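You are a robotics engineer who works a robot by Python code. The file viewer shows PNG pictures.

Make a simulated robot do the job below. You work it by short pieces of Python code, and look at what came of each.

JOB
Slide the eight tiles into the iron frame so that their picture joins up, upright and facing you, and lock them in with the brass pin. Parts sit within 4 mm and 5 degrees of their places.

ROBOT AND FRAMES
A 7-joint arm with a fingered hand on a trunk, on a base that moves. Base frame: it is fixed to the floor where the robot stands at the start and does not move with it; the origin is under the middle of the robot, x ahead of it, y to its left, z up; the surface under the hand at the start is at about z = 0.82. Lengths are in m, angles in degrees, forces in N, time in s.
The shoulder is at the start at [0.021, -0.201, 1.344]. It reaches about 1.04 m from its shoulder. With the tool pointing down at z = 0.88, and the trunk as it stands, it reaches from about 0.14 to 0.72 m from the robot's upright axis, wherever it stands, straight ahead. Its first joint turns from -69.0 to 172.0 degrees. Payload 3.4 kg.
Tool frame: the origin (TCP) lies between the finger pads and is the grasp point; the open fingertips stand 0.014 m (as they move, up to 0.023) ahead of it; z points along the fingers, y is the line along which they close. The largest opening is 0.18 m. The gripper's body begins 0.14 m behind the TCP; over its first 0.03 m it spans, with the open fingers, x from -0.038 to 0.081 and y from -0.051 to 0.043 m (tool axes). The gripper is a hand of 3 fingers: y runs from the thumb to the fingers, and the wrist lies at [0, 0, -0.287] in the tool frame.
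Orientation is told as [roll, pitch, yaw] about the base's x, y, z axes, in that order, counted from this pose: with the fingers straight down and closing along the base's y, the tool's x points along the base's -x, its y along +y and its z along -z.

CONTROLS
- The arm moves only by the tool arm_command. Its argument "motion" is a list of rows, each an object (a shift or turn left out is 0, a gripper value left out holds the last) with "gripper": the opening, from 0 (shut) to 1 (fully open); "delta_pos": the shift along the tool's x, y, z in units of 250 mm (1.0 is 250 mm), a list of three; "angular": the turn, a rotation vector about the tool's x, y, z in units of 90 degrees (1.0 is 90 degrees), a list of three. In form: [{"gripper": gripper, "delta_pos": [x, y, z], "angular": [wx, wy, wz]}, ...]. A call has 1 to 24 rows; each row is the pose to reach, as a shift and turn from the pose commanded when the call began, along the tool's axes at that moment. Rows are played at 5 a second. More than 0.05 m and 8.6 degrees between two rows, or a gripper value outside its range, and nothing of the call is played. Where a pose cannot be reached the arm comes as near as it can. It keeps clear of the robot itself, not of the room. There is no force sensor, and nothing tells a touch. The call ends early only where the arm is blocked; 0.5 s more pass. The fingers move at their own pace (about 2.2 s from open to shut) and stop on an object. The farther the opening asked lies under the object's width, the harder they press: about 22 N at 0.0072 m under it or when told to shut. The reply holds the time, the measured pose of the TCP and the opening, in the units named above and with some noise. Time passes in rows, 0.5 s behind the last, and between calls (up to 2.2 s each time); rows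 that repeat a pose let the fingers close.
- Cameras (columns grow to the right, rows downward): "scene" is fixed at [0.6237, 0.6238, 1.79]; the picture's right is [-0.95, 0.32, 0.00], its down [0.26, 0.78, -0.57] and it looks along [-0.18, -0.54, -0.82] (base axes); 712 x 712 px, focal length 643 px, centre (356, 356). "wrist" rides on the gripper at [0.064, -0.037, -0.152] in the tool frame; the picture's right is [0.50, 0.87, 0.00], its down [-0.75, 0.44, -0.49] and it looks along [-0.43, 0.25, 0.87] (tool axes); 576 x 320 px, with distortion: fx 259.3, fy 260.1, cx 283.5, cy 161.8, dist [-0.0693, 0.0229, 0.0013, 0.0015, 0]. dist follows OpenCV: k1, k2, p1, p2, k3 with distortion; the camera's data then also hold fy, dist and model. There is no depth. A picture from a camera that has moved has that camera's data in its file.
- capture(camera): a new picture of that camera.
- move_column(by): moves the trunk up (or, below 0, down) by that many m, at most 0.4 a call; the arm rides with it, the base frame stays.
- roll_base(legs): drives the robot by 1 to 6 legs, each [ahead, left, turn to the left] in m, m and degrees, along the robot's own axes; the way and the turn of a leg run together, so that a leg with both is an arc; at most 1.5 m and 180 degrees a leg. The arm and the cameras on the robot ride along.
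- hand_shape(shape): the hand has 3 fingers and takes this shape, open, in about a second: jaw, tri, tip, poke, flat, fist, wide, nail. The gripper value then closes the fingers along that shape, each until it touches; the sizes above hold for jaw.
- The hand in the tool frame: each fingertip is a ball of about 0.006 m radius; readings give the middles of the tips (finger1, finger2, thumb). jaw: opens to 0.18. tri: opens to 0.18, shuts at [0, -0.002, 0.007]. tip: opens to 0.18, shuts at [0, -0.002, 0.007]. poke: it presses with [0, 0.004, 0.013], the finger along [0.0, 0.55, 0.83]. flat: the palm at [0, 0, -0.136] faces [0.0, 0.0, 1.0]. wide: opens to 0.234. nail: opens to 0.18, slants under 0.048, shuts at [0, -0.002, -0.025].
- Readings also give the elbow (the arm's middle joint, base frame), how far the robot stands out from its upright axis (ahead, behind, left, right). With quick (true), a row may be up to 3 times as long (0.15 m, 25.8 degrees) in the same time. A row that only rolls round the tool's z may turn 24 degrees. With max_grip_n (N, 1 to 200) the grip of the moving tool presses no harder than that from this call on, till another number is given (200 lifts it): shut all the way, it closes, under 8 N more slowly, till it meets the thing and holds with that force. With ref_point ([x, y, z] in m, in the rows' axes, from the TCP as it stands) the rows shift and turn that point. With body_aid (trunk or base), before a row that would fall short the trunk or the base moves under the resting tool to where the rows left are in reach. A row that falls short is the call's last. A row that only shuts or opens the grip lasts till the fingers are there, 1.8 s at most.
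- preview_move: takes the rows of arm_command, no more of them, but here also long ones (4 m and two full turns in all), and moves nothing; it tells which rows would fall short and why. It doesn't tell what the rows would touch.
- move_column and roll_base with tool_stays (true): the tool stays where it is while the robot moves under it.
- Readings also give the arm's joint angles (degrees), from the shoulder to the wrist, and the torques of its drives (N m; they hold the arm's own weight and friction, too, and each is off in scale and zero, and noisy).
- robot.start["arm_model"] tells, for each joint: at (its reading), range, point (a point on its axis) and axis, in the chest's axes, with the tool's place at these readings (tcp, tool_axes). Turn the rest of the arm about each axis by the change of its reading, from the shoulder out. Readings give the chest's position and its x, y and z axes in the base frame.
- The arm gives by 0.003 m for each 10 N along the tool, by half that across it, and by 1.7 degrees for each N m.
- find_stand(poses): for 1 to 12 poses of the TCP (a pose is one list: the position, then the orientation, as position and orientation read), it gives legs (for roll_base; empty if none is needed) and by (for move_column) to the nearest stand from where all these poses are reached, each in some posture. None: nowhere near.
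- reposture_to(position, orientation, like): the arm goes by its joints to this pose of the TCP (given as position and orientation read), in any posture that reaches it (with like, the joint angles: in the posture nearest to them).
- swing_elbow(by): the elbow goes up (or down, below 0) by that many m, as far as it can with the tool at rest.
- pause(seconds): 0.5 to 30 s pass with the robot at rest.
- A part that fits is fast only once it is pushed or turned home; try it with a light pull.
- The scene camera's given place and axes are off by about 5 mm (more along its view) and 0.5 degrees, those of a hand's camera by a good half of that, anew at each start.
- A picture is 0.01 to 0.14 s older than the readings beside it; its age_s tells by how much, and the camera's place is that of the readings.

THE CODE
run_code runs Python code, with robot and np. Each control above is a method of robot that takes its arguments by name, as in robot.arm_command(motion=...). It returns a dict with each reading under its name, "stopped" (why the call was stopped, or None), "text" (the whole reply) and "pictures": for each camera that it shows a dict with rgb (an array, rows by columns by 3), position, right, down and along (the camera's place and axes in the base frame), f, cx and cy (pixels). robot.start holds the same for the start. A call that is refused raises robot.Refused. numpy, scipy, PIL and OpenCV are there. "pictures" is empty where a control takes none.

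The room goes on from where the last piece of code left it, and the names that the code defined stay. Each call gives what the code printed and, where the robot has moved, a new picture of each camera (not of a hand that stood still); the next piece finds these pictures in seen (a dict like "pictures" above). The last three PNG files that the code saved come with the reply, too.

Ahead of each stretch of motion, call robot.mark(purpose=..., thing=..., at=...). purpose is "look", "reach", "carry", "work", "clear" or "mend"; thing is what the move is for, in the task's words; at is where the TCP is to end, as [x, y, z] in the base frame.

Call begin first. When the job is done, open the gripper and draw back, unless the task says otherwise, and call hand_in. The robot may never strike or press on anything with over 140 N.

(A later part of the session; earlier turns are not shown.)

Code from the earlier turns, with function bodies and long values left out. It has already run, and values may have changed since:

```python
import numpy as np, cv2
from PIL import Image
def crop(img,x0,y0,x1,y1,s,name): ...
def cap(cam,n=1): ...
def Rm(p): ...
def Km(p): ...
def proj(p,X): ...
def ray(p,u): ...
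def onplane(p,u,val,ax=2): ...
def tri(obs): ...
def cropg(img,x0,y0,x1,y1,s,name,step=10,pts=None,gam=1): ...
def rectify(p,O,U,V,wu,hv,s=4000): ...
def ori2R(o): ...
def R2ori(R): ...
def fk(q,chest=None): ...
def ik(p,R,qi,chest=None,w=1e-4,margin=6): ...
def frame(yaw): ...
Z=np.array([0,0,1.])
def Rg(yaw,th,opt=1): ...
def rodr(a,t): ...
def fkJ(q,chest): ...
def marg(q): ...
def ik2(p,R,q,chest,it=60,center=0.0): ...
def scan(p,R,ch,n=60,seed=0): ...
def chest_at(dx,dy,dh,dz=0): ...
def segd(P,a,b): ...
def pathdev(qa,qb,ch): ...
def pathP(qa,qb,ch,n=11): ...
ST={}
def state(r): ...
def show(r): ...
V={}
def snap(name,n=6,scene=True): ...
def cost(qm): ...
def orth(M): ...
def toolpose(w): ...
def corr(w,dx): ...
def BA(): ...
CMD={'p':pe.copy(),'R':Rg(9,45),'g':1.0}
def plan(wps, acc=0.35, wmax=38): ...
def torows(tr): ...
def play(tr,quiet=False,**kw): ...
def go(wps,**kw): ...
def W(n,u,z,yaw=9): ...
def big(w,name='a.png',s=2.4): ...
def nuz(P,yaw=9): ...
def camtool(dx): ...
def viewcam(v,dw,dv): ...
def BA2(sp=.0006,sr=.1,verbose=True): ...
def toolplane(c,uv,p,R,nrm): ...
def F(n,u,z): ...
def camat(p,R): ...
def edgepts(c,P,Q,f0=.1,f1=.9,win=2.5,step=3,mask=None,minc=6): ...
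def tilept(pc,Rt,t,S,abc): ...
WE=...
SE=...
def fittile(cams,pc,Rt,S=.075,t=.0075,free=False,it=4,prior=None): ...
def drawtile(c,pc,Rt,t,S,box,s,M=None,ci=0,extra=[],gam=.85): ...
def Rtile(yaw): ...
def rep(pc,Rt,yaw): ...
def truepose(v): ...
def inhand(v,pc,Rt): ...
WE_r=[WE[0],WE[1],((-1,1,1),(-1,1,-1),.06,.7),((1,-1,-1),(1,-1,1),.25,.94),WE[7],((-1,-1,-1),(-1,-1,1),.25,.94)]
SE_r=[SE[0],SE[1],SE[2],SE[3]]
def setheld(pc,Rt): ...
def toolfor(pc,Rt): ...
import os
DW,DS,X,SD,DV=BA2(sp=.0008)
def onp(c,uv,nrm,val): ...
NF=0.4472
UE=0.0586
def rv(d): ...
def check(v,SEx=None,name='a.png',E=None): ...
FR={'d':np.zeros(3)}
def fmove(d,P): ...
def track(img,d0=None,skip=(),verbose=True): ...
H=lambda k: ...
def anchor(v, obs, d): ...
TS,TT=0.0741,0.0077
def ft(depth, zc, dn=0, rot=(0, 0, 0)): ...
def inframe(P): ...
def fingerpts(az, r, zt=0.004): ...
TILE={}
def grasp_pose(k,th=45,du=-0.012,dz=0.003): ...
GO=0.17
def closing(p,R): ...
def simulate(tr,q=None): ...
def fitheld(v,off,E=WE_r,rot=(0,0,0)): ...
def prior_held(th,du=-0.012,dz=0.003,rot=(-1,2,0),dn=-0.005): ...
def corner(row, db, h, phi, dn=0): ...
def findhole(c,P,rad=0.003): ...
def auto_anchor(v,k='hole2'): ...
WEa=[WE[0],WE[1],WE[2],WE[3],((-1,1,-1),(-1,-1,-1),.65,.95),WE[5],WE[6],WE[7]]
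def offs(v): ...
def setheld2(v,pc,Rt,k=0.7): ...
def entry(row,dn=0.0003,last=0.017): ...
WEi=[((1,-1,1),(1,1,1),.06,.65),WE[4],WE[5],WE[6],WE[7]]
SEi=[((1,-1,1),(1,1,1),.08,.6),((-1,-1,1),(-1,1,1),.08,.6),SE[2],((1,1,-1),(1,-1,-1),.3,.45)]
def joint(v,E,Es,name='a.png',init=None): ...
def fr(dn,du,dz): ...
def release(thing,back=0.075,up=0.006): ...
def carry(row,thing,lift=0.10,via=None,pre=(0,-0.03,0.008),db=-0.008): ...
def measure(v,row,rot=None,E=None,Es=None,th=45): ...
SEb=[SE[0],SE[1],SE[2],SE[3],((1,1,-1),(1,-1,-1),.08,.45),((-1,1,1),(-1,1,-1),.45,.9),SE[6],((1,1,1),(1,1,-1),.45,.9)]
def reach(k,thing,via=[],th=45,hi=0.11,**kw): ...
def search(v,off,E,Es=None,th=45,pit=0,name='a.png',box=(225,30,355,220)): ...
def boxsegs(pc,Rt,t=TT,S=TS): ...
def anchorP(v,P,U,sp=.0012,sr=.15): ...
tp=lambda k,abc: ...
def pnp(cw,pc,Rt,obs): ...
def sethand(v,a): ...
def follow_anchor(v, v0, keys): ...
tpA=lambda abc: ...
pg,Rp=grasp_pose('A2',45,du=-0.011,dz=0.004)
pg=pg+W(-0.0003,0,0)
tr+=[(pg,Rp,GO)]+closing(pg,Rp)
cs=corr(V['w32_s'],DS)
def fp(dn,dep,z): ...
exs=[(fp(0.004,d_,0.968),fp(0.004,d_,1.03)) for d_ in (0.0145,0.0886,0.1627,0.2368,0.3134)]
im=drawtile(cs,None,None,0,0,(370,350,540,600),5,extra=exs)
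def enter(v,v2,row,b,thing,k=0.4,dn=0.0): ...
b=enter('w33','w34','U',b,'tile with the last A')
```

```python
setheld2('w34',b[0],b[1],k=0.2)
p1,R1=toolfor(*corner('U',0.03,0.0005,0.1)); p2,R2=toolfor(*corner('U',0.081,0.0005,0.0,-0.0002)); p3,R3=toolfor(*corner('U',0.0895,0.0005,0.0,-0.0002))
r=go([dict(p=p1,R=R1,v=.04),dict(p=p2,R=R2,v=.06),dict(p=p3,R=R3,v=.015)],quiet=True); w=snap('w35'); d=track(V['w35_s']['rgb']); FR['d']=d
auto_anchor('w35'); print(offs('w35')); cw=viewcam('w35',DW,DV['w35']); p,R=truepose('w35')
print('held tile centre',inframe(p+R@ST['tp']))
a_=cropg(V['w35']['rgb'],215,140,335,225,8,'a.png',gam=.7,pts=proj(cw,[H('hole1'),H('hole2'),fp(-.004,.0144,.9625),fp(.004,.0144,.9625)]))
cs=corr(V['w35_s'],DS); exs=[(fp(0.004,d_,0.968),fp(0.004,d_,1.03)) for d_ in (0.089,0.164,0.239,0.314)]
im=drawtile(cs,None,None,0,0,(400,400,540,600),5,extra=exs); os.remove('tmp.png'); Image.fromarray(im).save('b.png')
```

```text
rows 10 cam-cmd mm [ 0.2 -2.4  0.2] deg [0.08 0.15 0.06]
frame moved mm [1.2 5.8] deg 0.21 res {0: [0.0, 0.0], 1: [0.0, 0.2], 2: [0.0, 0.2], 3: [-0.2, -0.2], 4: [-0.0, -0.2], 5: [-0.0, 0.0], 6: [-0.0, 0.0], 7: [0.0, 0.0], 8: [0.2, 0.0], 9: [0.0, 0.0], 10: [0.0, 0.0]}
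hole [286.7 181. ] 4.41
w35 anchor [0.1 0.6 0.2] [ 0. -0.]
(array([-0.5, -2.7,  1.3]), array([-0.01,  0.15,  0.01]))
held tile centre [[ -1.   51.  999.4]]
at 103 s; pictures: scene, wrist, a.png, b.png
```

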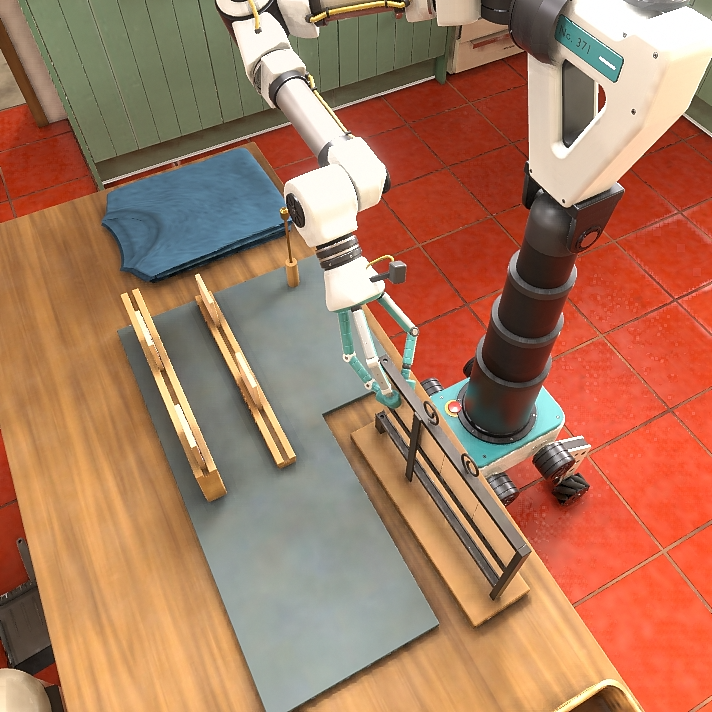

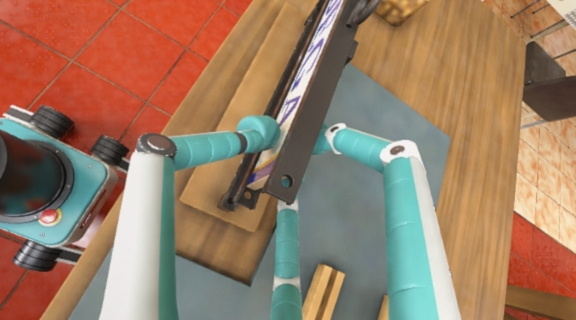

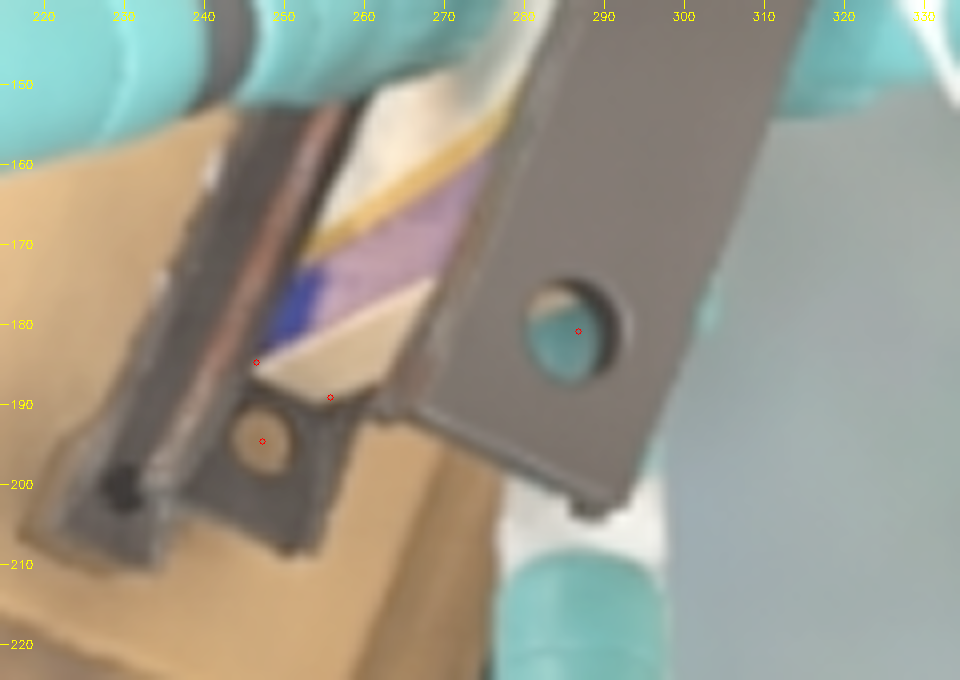

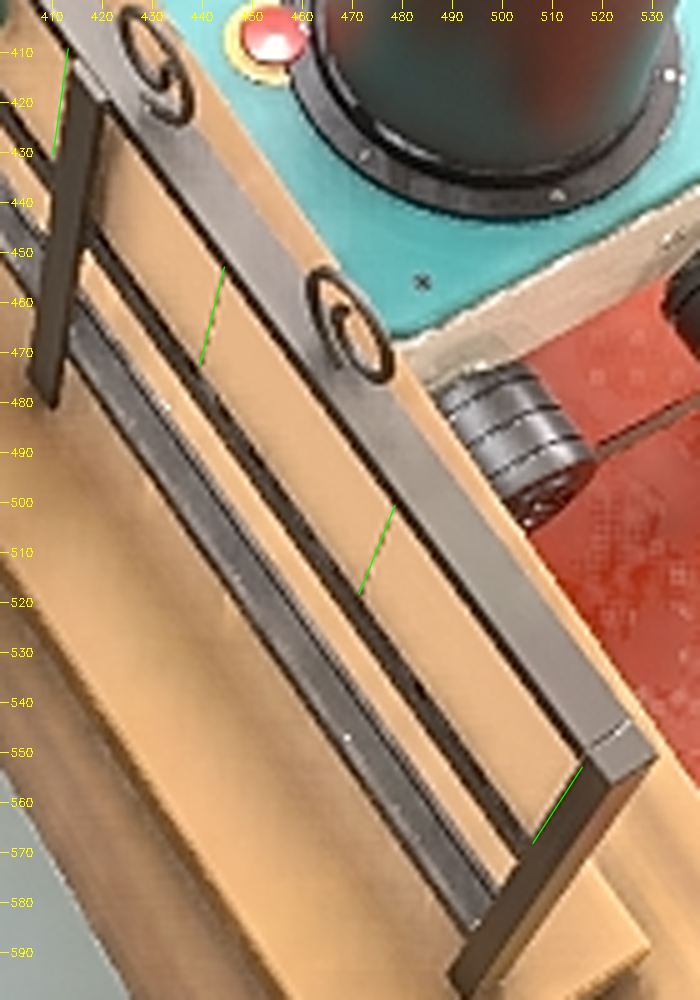

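```python
r=go([dict(p=CMD['p']+fr(0.0003,0.002,0.0003),v=.008)],quiet=True); w=snap('w36'); d=track(V['w36_s']['rgb']); FR['d']=d
auto_anchor('w36'); print(offs('w36')); cw=viewcam('w36',DW,DV['w36']); p,R=truepose('w36')
print('held tile centre',inframe(p+R@ST['tp']))
a_=cropg(V['w36']['rgb'],215,140,335,225,8,'a.png',gam=.7,pts=proj(cw,[H('hole1'),H('hole2'),fp(-.004,.0144,.9625),fp(.004,.0144,.9625)]))
a_=cropg(V['w35_s']['rgb'],460,490,535,605,8,'b.png'); b_=cropg(V['w36_s']['rgb'],460,490,535,605,8,'b.png'); Image.fromarray(np.hstack([a_,b_])).save('b.png')
```

```text
rows 2 cam-cmd mm [ 0.5 -4.1  0.1] deg [ 0.08  0.15 -0.04]
frame moved mm [1.2 5.7] deg 0.22 res {0: [0.0, 0.0], 1: [0.0, 0.2], 2: [0.0, 0.2], 3: [-0.2, -0.2], 4: [-0.0, -0.2], 5: [-0.0, 0.0], 6: [-0.0, 0.0], 7: [0.0, 0.0], 8: [0.2, 0.0], 9: [0.0, 0.0], 10: [0.0, 0.0]}
hole [285.7 181.6] 4.72
w36 anchor [0.2 0.7 0.3] [ 0. -0.]
(array([-0.5, -4.4,  1.2]), array([-0.06,  0.2 , -0.02]))
held tile centre [[-7.000e-01  5.140e+01  9.997e+02]]
at 104 s; pictures: scene, wrist, a.png, b.png
```

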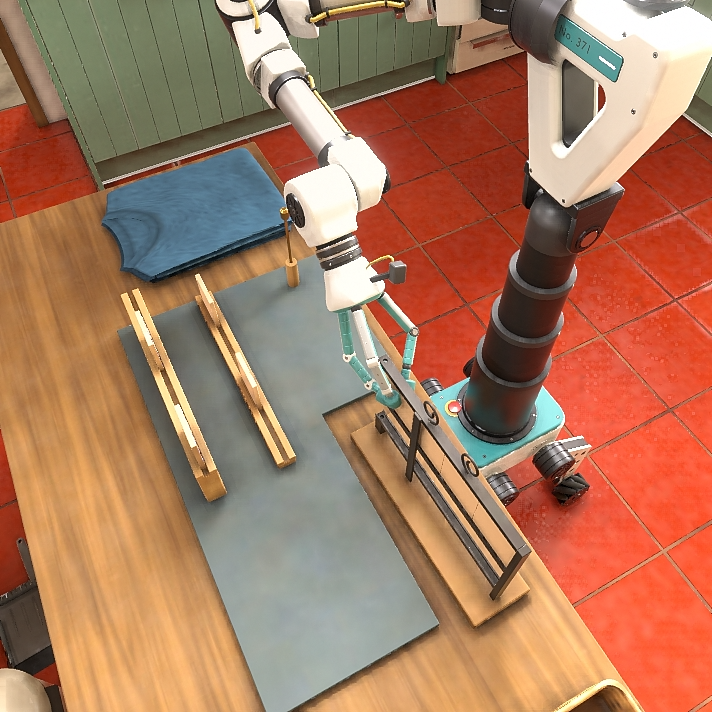

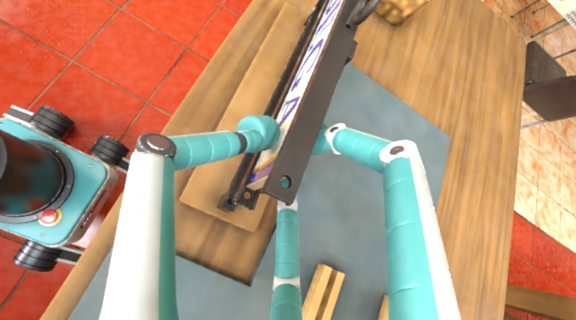

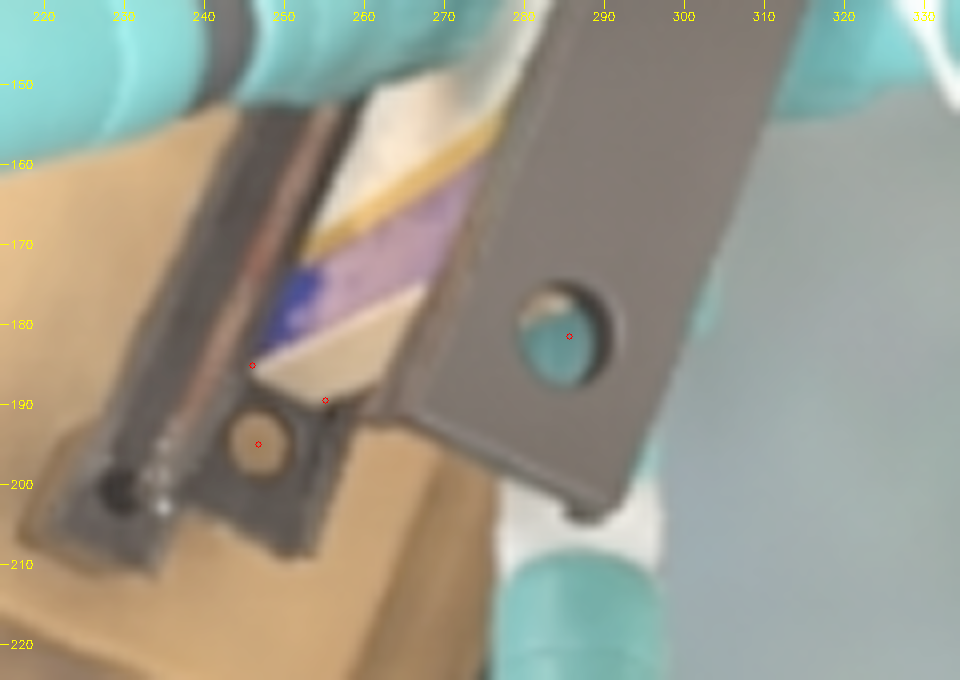

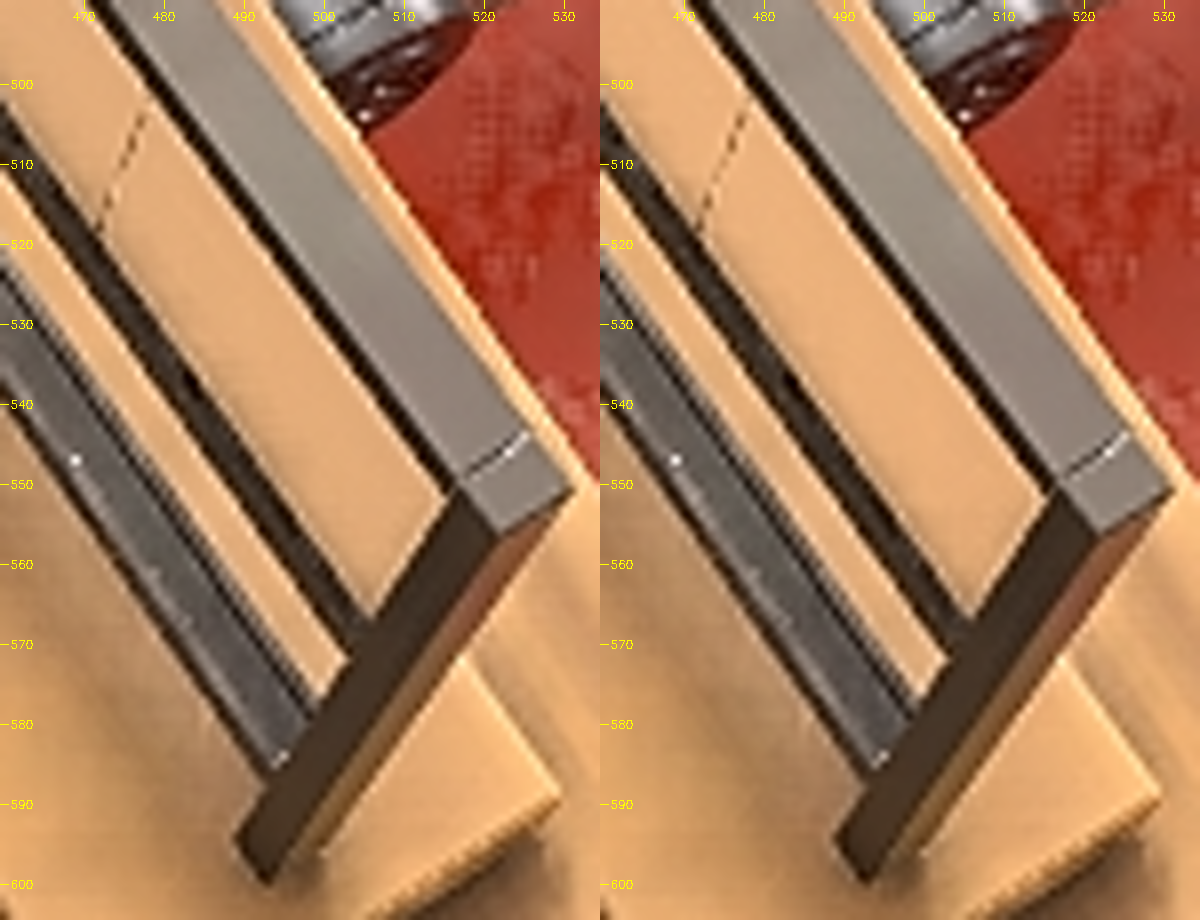

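```python
def release(thing,back=0.075,up=0.006,ease=0.0):
    p=CMD['p']+fr(0,-ease,0); R=CMD['R']; pe_=p+fr(-0.001,-back,up)
    robot.mark(purpose='clear',thing=thing,at=pe_.tolist())
    tr=[(p,R,0.16)]; old=dict(CMD); CMD.update(g=0.16,p=p); tr+=plan([dict(p=pe_,g=0.17,v=.12)]); CMD.update(old); return play(tr,quiet=True)
release('tile with the last A',ease=0.002); w=snap('w37'); FR['d']=track(V['w37_s']['rgb'])
auto_anchor('w37'); cw=viewcam('w37',DW,DV['w37'])
cropg(V['w37']['rgb'],225,20,365,175,6,'b.png',gam=.7,pts=proj(cw,[H('hole0'),H('hole1'),H('hole2'),fp(-.004,.014,.9625),fp(.004,.014,.9625)]))
print([findhole(cw,H(k)) for k in ('hole0','hole1')],proj(cw,[H('hole0'),H('hole1')]))
r=reach('B2','tile with the left grapes',du=-0.011,dz=0.004); w=snap('w38')
a=search('w38',[-0.004,0.011,-0.003],WE_r,SE_r)
```

```text
rows 6 cam-cmd mm [-0.6  0.2 -0.1] deg [-0.01  0.13  0.16]
frame moved mm [1.3 5.8] deg 0.22 res {0: [0.0, -0.4], 1: [0.0, 0.1], 2: [0.0, 0.1], 3: [-0.0, -0.1], 4: [-0.0, -0.1], 5: [-0.0, 0.1], 6: [-0.0, -0.1], 7: [-0.2, -0.1], 8: [0.2, -0.1], 9: [0.0, 0.1], 10: [-0.0, 0.1]}
hole [324.8  72.7] 5.67
w37 anchor [-0.5  0.3  0.2] [-0. -0.]
[(array([255.85717097, 143.18548576]), np.float64(2.836580552472309)), (array([279.82697749, 118.91471336]), np.float64(2.2432912164282133))] [[254.35717097 143.68548576]
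 [278.07697749 119.41471336]]
t 112.3 stop None pos [0.7543, -0.0616, 0.9564] ori [-0.1, 45.2, -81.1] gap 0.0179 
  q [76.9, 38.3, -86.6, 59.2, 128.6, -67.7, 8.9] elbow [0.4473, -0.3716, 1.2706] 
  tq [18.51, 2.66, 12.33, 0.47, 0.01, 0.21, 0.15] tips [[0.0038, 0.0036, 0.0026], [-0.0042, 0.0031, 0.0035], [0.0, -0.0111, 0.0049]]
  rows 22 cam-cmd mm [ 1.3  0.5 -0.9] deg [ 0.19  0.1  -0.03]
w38 wrist (array([-4. ,  9.9, -2.4]), array([0.13, 0.97, 0.06])) 0.15
   joint (array([-2.9, 11.7, -4.5]), array([1.33, 0.35, 0.76])) 0.27
   world (array([ 0.7306, -0.1687,  0.9531]), array([1.49, 0.51, 0.72]))
at 112 s; pictures: scene, wrist, b.png, a.png
```

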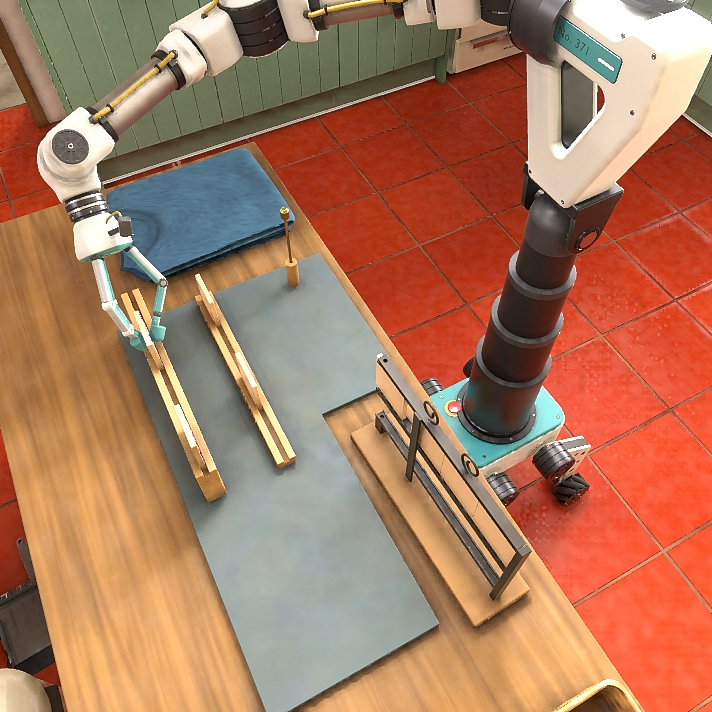

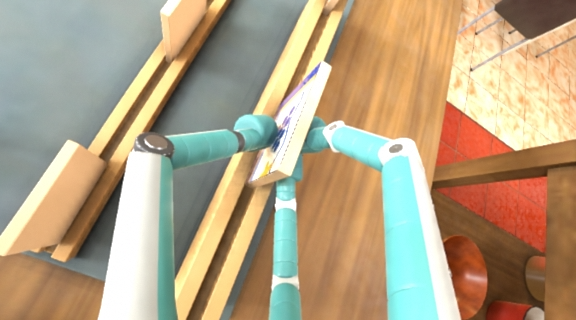

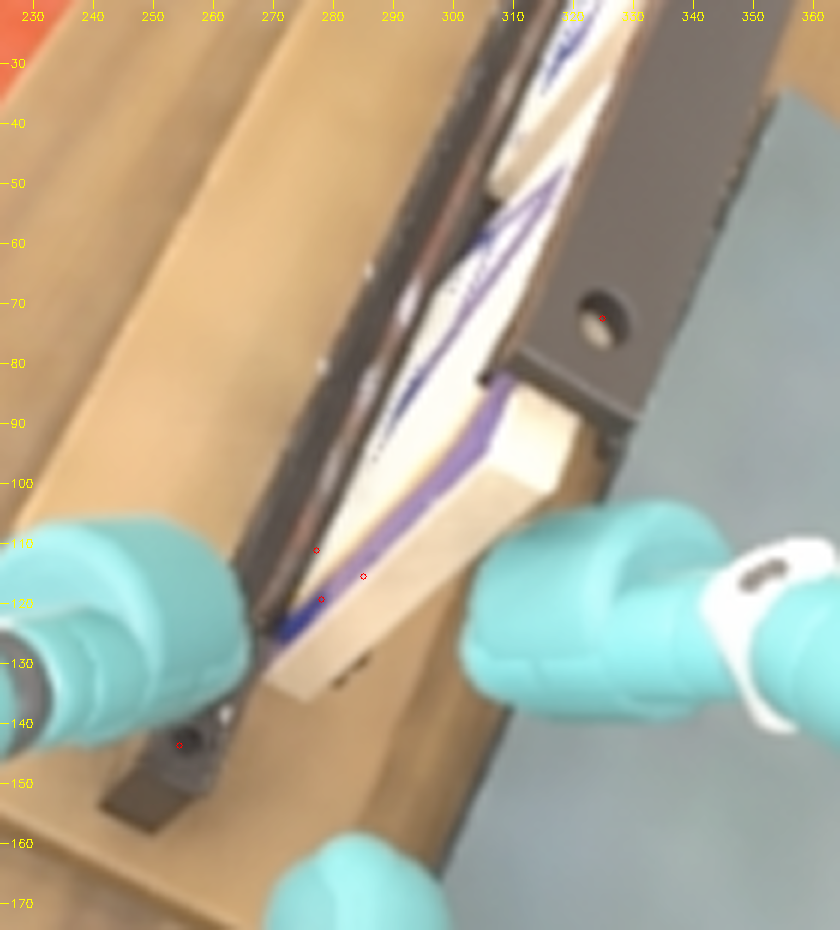

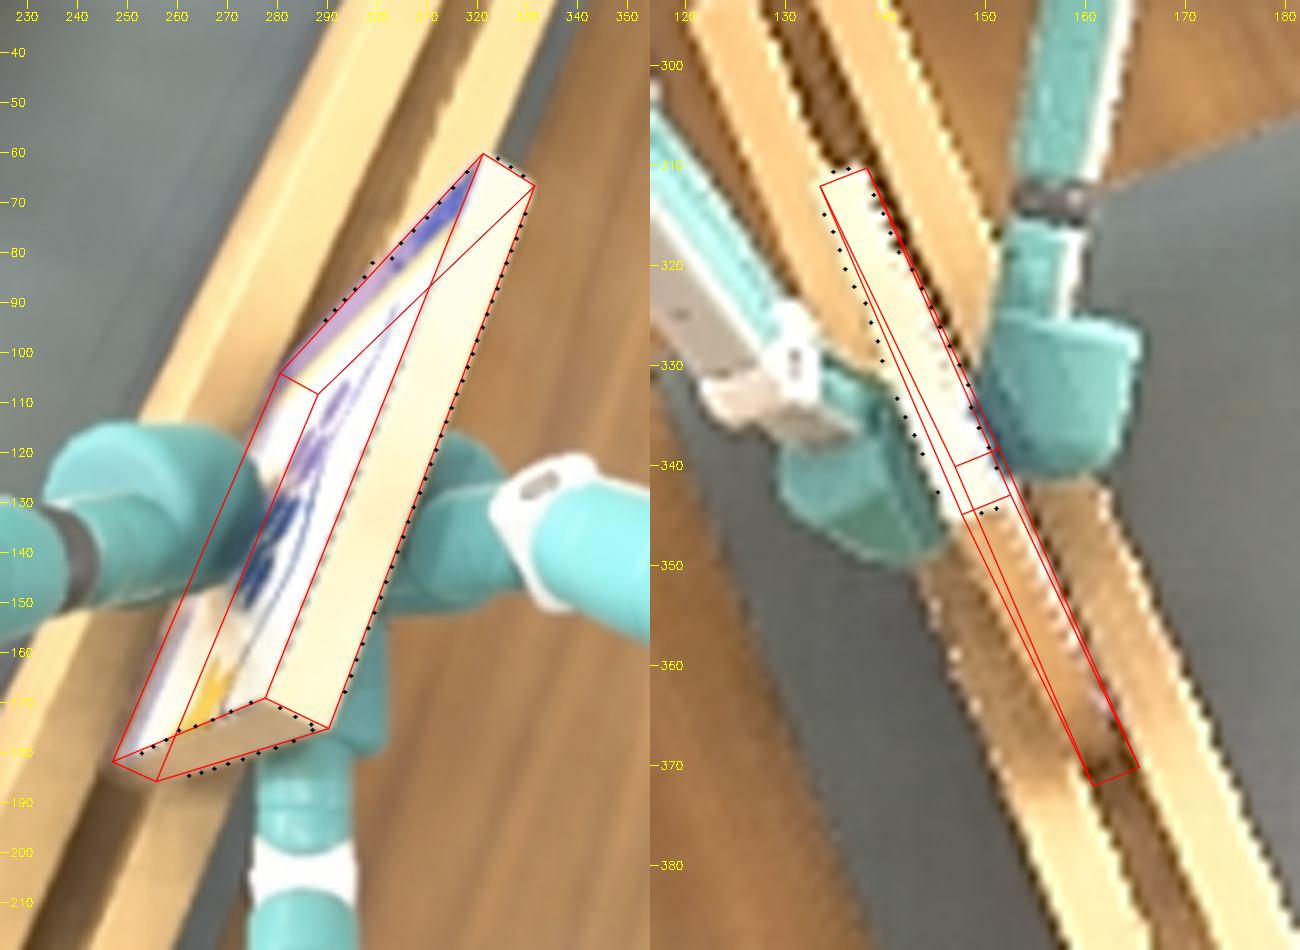

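```python
def release(thing,back=0.075,up=0.006):
    p=CMD['p'].copy(); R=CMD['R']; pe_=p+fr(-0.001,-back,up)
    robot.mark(purpose='clear',thing=thing,at=pe_.tolist())
    r=play([(p,R,0.17)],quiet=True); print('gap',r['finger_gap'])
    assert r['finger_gap']>0.028
    return go([dict(p=pe_,v=.12)],quiet=True)
HO={}
for v in ('w17','w18','w22','w23','w35','w36','w37','w9','w16'):
    c=corr(V[v],DW); HO[v]={}
    for k in ('hole0','hole1','hole2'):
        u,s=findhole(c,H(k)); print(v,k,proj(c,H(k))[0].round(1),u.round(1),round(s,1),end=' | ')
        if s>2.6: HO[v][k]=u
    print()
ims=[cropg(V[v]['rgb'],int(HO[v].get('hole0',proj(corr(V[v],DW),H('hole0'))[0])[0])-15,int(proj(corr(V[v],DW),H('hole0'))[0][1])-15,int(HO[v].get('hole0',proj(corr(V[v],DW),H('hole0'))[0])[0])+15,int(proj(corr(V[v],DW),H('hole0'))[0][1])+15,9,'a.png',gam=.6,step=0,pts=[HO[v][k] for k in HO[v]]) for v in ('w17','w23','w35','w36','w37')]
Image.fromarray(np.hstack(ims)).save('a.png')
```

```text
w17 hole0 [224.4 197.2] [224.1 197.5] 3.1 | w17 hole1 [244.7 189.7] [244.4 190. ] 6.4 | w17 hole2 [289.9 173.2] [288.4 173.7] 5.9 | 
w18 hole0 [249.4 141.4] [251.7 144.4] 0.4 | w18 hole1 [275.8 116.5] [275.5 116.7] 5.2 | w18 hole2 [327.4  68.6] [326.1  68.6] 5.2 | 
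w22 hole0 [229.9 206.3] [230.2 204.8] 2.5 | w22 hole1 [247.  198.2] [247.8 196.2] 5.9 | w22 hole2 [285.4 180.5] [285.6 177.5] 4.9 | 
w23 hole0 [254.9 145.8] [256.4 144.8] 3.4 | w23 hole1 [277.9 119.7] [278.9 120.2] 4.2 | w23 hole2 [322.7  69.9] [323.9  69.4] 5.2 | 
w35 hole0 [230.2 200.5] [229.4 201.3] 3.0 | w35 hole1 [248.  194.1] [247.5 194.9] 5.7 | w35 hole2 [287.9 180. ] [286.1 181.3] 4.4 | 
w36 hole0 [230.  200.7] [229.2 201.5] 3.2 | w36 hole1 [247.6 194.4] [246.9 195.2] 6.2 | w36 hole2 [287.  180.6] [285.5 181.6] 4.7 | 
w37 hole0 [254.2 143.2] [256.  143.2] 2.9 | w37 hole1 [277.9 118.8] [279.4 119.8] 2.2 | w37 hole2 [324.6  71.7] [324.8  72.7] 5.7 | 
w9 hole0 [240.8 160. ] [241.3 159.2] 2.7 | w9 hole1 [264.8 137.5] [267.  134.7] -0.0 | w9 hole2 [313.   93.4] [311.7  93.4] 6.2 | 
w16 hole0 [233.2 174.4] [233.7 174.6] 3.0 | w16 hole1 [255.9 158.6] [252.9 155.6] 1.5 | w16 hole2 [304.7 125.5] [303.5 127. ] 7.1 |
at 112 s; pictures: a.png
```

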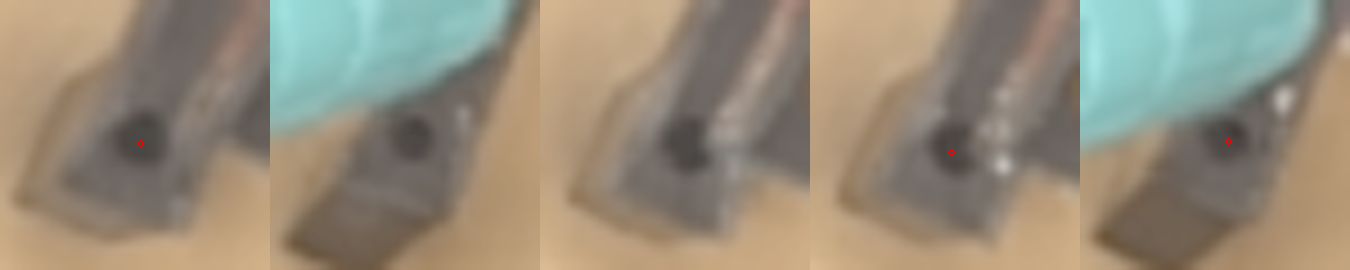

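```python
PIN=X['knob']+Z*0.008
def pinclear(tr):
    out=[]
    for (p,R,g),(q,e,pts) in zip(tr,simulate(tr)):
        wr=p-R[:,2]*0.287; P_=PIN[None]
        out.append((segd(P_,p-R[:,2]*0.14,wr)[0],np.linalg.norm(PIN-wr),segd(P_,wr,pts[3])[0]))
    return np.min(out,0).round(3)
def carryL(thing,wps0,pre=(0.003,-0.026,0.012)):
    pA,RA=toolfor(*corner('L',-0.008,0.0015,5))
    wps=wps0+[dict(p=pA+fr(*pre),R=RA,v=.16,r=.02),dict(p=pA,v=.04)]
    tr=plan(wps); c=pinclear(tr); print('rows',len(tr),'pin to hand/wrist/forearm',c); assert c.min()>0.08
    robot.mark(purpose='carry',thing=thing,at=pA.tolist()); return go(wps)
prior_held(45,dz=0.003,du=-0.0105,rot=(-0.5,1,0),dn=-0.0045); pg=CMD['p']
r=carryL('tile with the left grapes',[dict(p=pg+Z*0.012,v=.05),dict(p=pg+Z*0.06,v=.15,r=.03),dict(p=W(0.56,-0.04,1.0),v=.22,r=.04)])
w=snap('w39'); FR['d']=track(V['w39_s']['rgb'],skip=(0,1,8)); cw=corr(w,DW)
a_=cropg(V['w39_s']['rgb'],335,325,415,445,8,'a.png',step=5,gam=.8); b_=cropg(w['rgb'],225,0,375,192,5,'a.png',gam=.7,pts=proj(cw,[H('hole0'),H('hole1'),H('end1'),H('end0'),H('basec')])); Image.fromarray(np.hstack([b_,a_])).save('a.png')
```

```text
rows 18 pin to hand/wrist/forearm [0.103 0.103 0.101]
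t 117.2 stop None pos [0.4457, 0.0923, 0.9172] ori [1.1, 50.7, -77.9] gap 0.0177 
  q [76.5, 50.6, -113.6, 125.3, 81.2, -19.5, 64.8] elbow [0.4015, -0.44, 1.271] 
  tq [11.38, 0.69, 12.57, 2.46, -0.9, 1.1, 0.1] tips [[0.0045, 0.0008, 0.0035], [-0.0037, 0.0008, 0.0043], [-0.0005, -0.0128, 0.0042]]
  rows 18 cam-cmd mm [ 2.1 -0.4  0.3] deg [0.14 0.33 0.02]
frame moved mm [1.2 5.8] deg 0.23 res {2: [0.2, -0.0], 3: [0.0, -0.2], 4: [0.0, -0.0], 5: [0.0, 0.1], 6: [0.0, -0.0], 7: [-0.2, -0.0], 9: [-0.0, 0.2], 10: [-0.0, -0.0]}
at 117 s; pictures: scene, wrist, a.png
```

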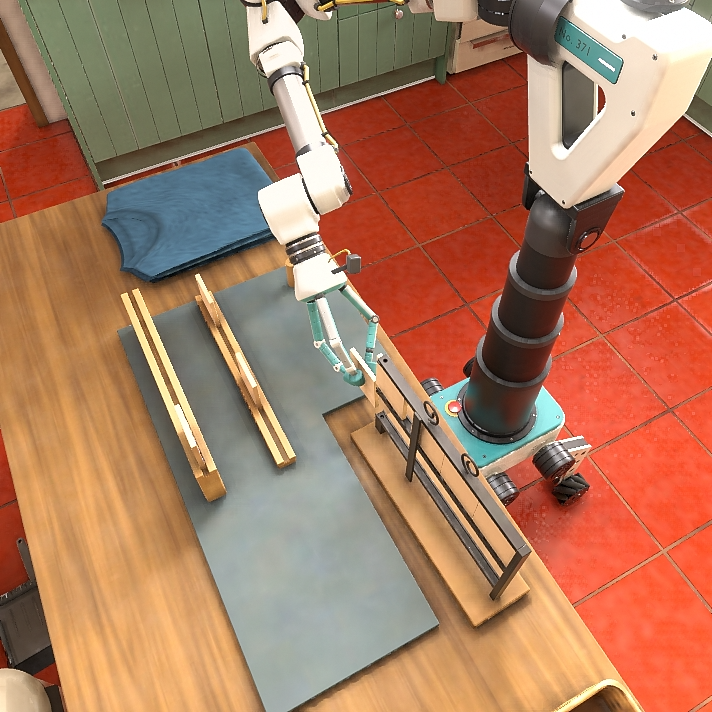

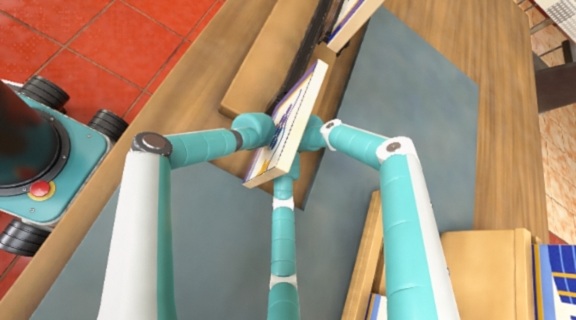

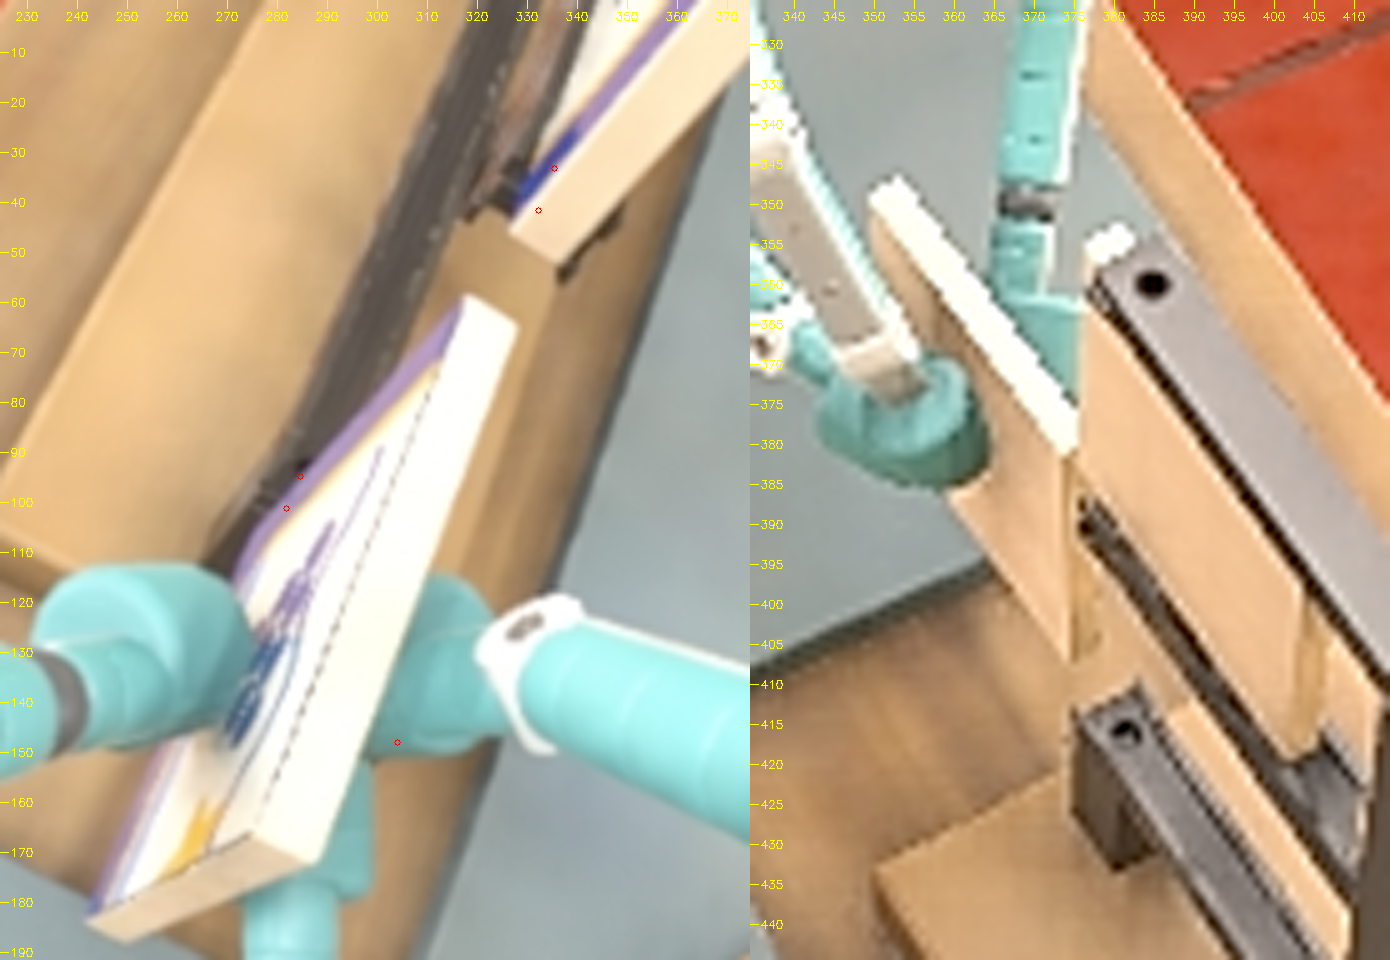

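```python
X['tipN']=F(0.4405,0.0584,1.0336-0.0817); X['tipF']=F(0.4554,0.0584,1.0343-0.0817)
cropg(V['w39']['rgb'],305,20,360,75,16,'b.png',step=5,gam=.7,pts=proj(cw,[H('tipN'),H('tipF')]))
anchor('w39',{'tipN':(317.5,43.7),'tipF':(336.7,56)},FR['d'])
def coarse(v,E,th=45):
    p,R=truepose(v); cw=viewcam(v,DW,DV[v]); best=None
    for ro in (-4,-2,0,2,4):
        for ya in (-3,0,3):
            Rn=R@Rg(0,th).T; a=fittile([(cw,E)],p+R@ST['hp'],Rn@rv([-1,ro,ya]),S=TS,t=TT,it=3)
            sc=a[4]['rms']-0.004*sum(len(m[3]) for m in a[4]['M'])
            if best is None or sc<best[0]: best=(sc,a)
    return best[1][:2]
SEl=[((1,-1,1),(1,1,1),.08,.92),((-1,-1,1),(-1,1,1),.08,.8),SE[2],((1,1,-1),(1,-1,-1),.08,.45),((1,1,1),(1,1,-1),.15,.85)]
b=joint('w39',WEa,SEl,init=coarse('w39',WEa))
```

```text
w39 anchor [-0.1 -0.6 -0.9] [-0.1  0.3  0.  -0.3]
w39 wrist (array([-5. , 11.4, -4.3]), array([0.21, 0.31, 1.11])) 0.28 
   joint (array([-5.8,  9.9, -2. ]), array([-0.29,  0.82,  1.16])) rot [ 5.21 -0.01  1.06] 0.27 [-0.43  0.03]
   (dn,depth,z) lead top/bot, centre [[-0.9, -16.2, 957.5], [-1.0, -9.4, 883.7], [-0.2, -49.7, 917.3]] tool-cmd (array([ 1. , -0.9,  1.5]), array([ 0.01,  0.24, -0.08]))
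at 117 s; pictures: b.png, a.png
```

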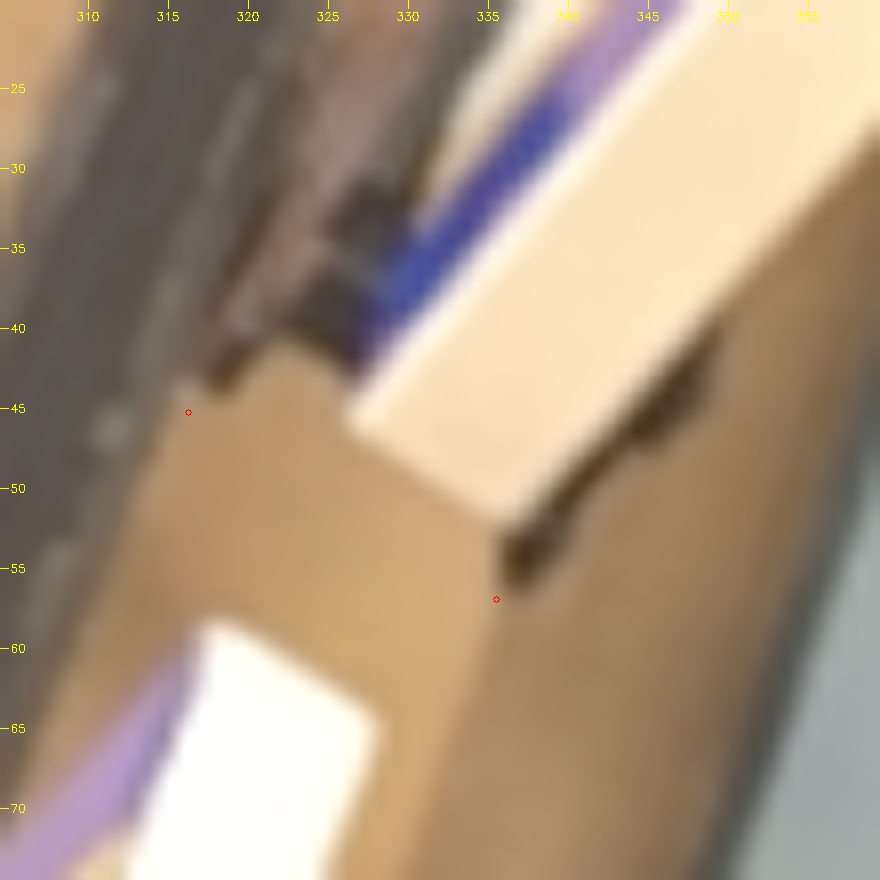

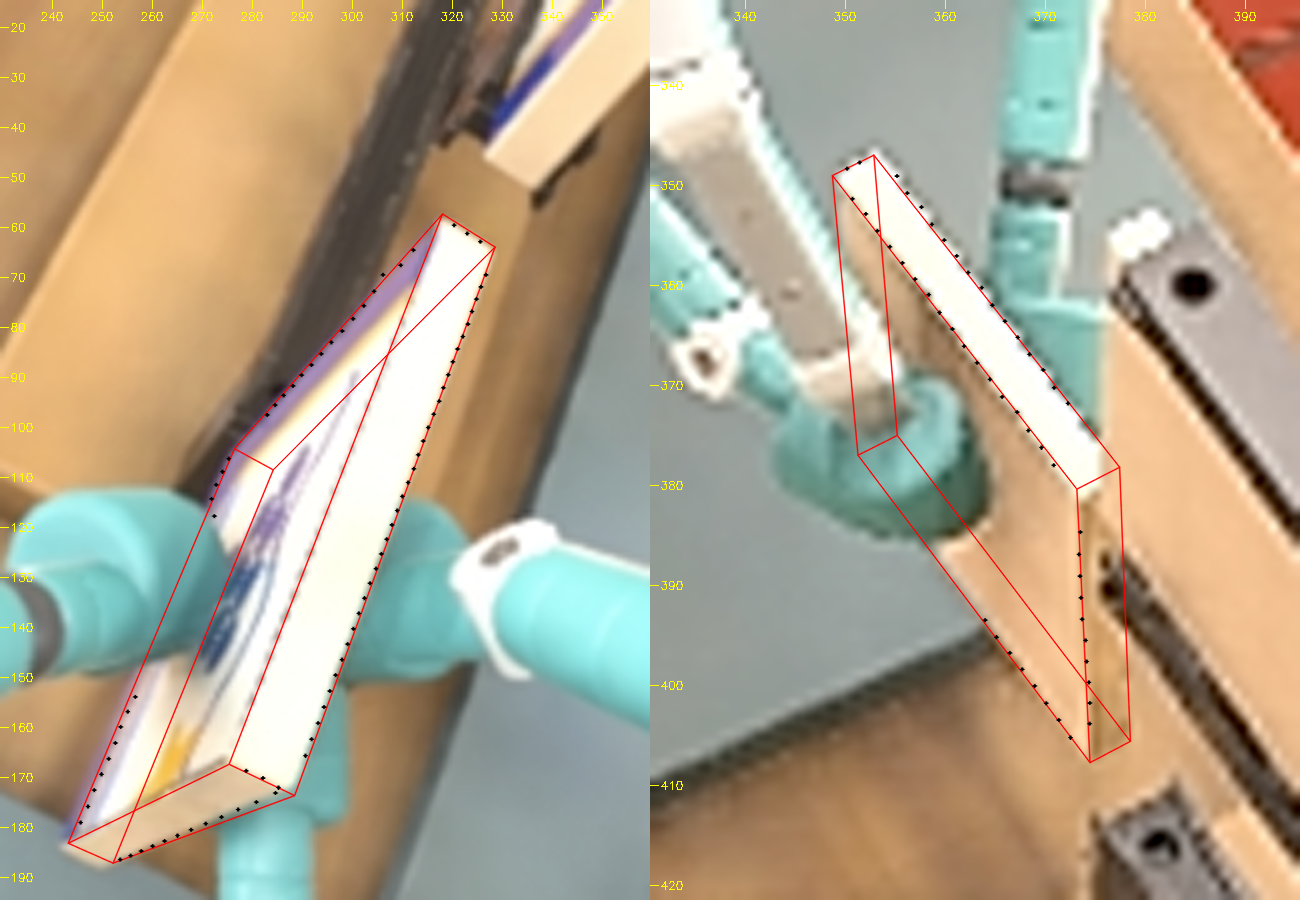

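```python
WEl=[WE[0],WE[1],((-1,1,1),(-1,1,-1),.3,.85),WE[5],WE[6],WE[7]]
p,R=truepose('w39'); cw=viewcam('w39',DW,DV['w39'])
a0=pnp(cw,b[0],b[1],{(-1,1,1):(317.6,58),(1,1,1):(328.2,64.7),(1,-1,1):(288.2,172.6),(-1,-1,1):(275.3,166),(-1,-1,-1):(241.8,183.8),(1,-1,-1):(250,188)})
print(inhand('w39',*a0))
b=joint('w39',WEl,SEl+[SE[6]],init=a0)
```

```text
pnp res [ 0.1  0.  -0.1 -0.   0.1 -0.1 -0.1  0.1 -0.4  0.   0.4 -0.1 -0.  -0.1
 -0.1]
(array([-6.1,  9.5, -2.3]), array([-1.53,  1.31,  0.6 ]))
w39 wrist (array([-6.4,  9.2, -1.9]), array([-1.5 ,  1.36, -0.09])) 0.11 
   joint (array([-6.2,  9.5, -2.3]), array([-1.31,  1.3 ,  0.11])) rot [4.21 0.53 0.02] 0.13 [0.14 0.09]
   (dn,depth,z) lead top/bot, centre [[-0.4, -15.9, 956.6], [-1.0, -10.4, 882.7], [-0.7, -50.1, 916.9]] tool-cmd (array([ 1. , -0.9,  1.5]), array([ 0.01,  0.24, -0.08]))
at 117 s; pictures: a.png
```

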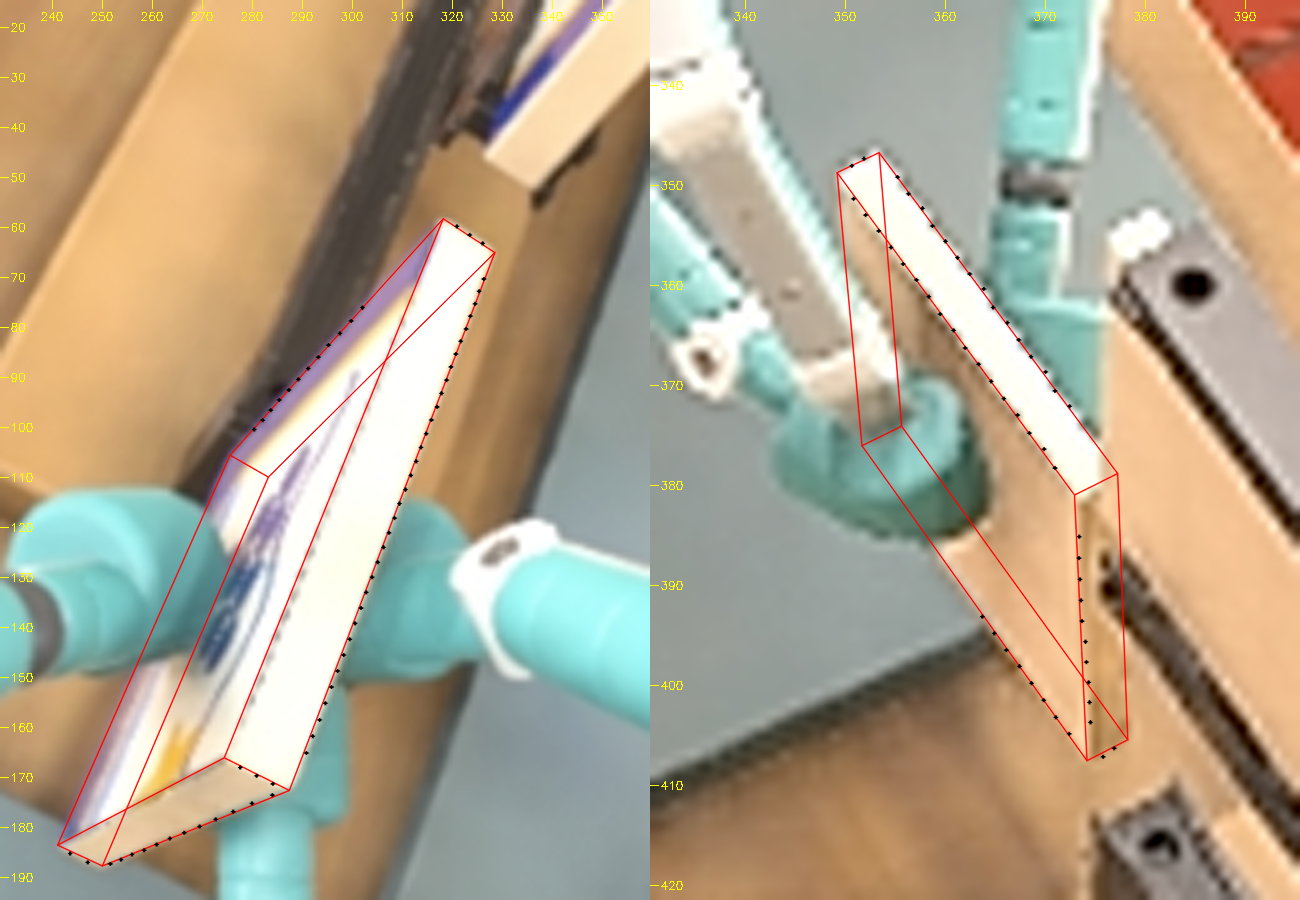

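```python
import inspect
setheld2('w39',b[0],b[1],k=0.4)
wps=entry('L',dn=0.0); wps[0]['p']=toolfor(*corner('L',-0.004,0.0017,5.2,0))[0]; wps[0]['v']=.018
print([inframe(w['p']).tolist() for w in wps], inframe(CMD['p']))
robot.mark(purpose='work',thing='tile with the left grapes',at=toolfor(*corner('L',0.089,0,0))[0].tolist())
go(wps,quiet=True); snap('w40'); d=track(V['w40_s']['rgb'],skip=(0,1,8))
DV['w40']=DV['w39'].copy()
cw=viewcam('w40',DW,DV['w40'])
cropg(V['w40']['rgb'],200,0,400,230,4,'a.png',pts=proj(cw,np.array([H('tipN'),H('tipF'),H('hole0'),H('hole1')])))
cs=corr(V['w40_s'],DS); u=proj(cs,fp(0,0,0.95))[0].astype(int)
cropg(V['w40_s']['rgb'],u[0]-70,u[1]-90,u[0]+70,u[1]+70,6,'b.png')
print(ST['r']['fingertips'],ST['r']['finger_gap'])
```

```text
[[[5.4, -53.3, 916.0]], [[5.4, -46.3, 916.2]], [[5.4, -44.4, 914.4]], [[5.4, -39.7, 915.5]], [[5.4, -30.0, 917.9]]] [[  4.5 -58.8 916.9]]
  rows 11 cam-cmd mm [ 0.  -0.7  1.1] deg [0.08 0.21 0.06]
frame moved mm [1.2 5.8] deg 0.23 res {2: [-0.0, 0.0], 3: [0.0, -0.2], 4: [0.0, -0.0], 5: [0.0, 0.2], 6: [0.0, -0.0], 7: [-0.0, 0.0], 9: [-0.0, 0.0], 10: [-0.0, -0.0]}
[[0.0045, 0.0008, 0.0035], [-0.0037, 0.0008, 0.0043], [0.0003, -0.0135, 0.0052]] 0.0173
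at 120 s; pictures: scene, wrist, a.png, b.png
```

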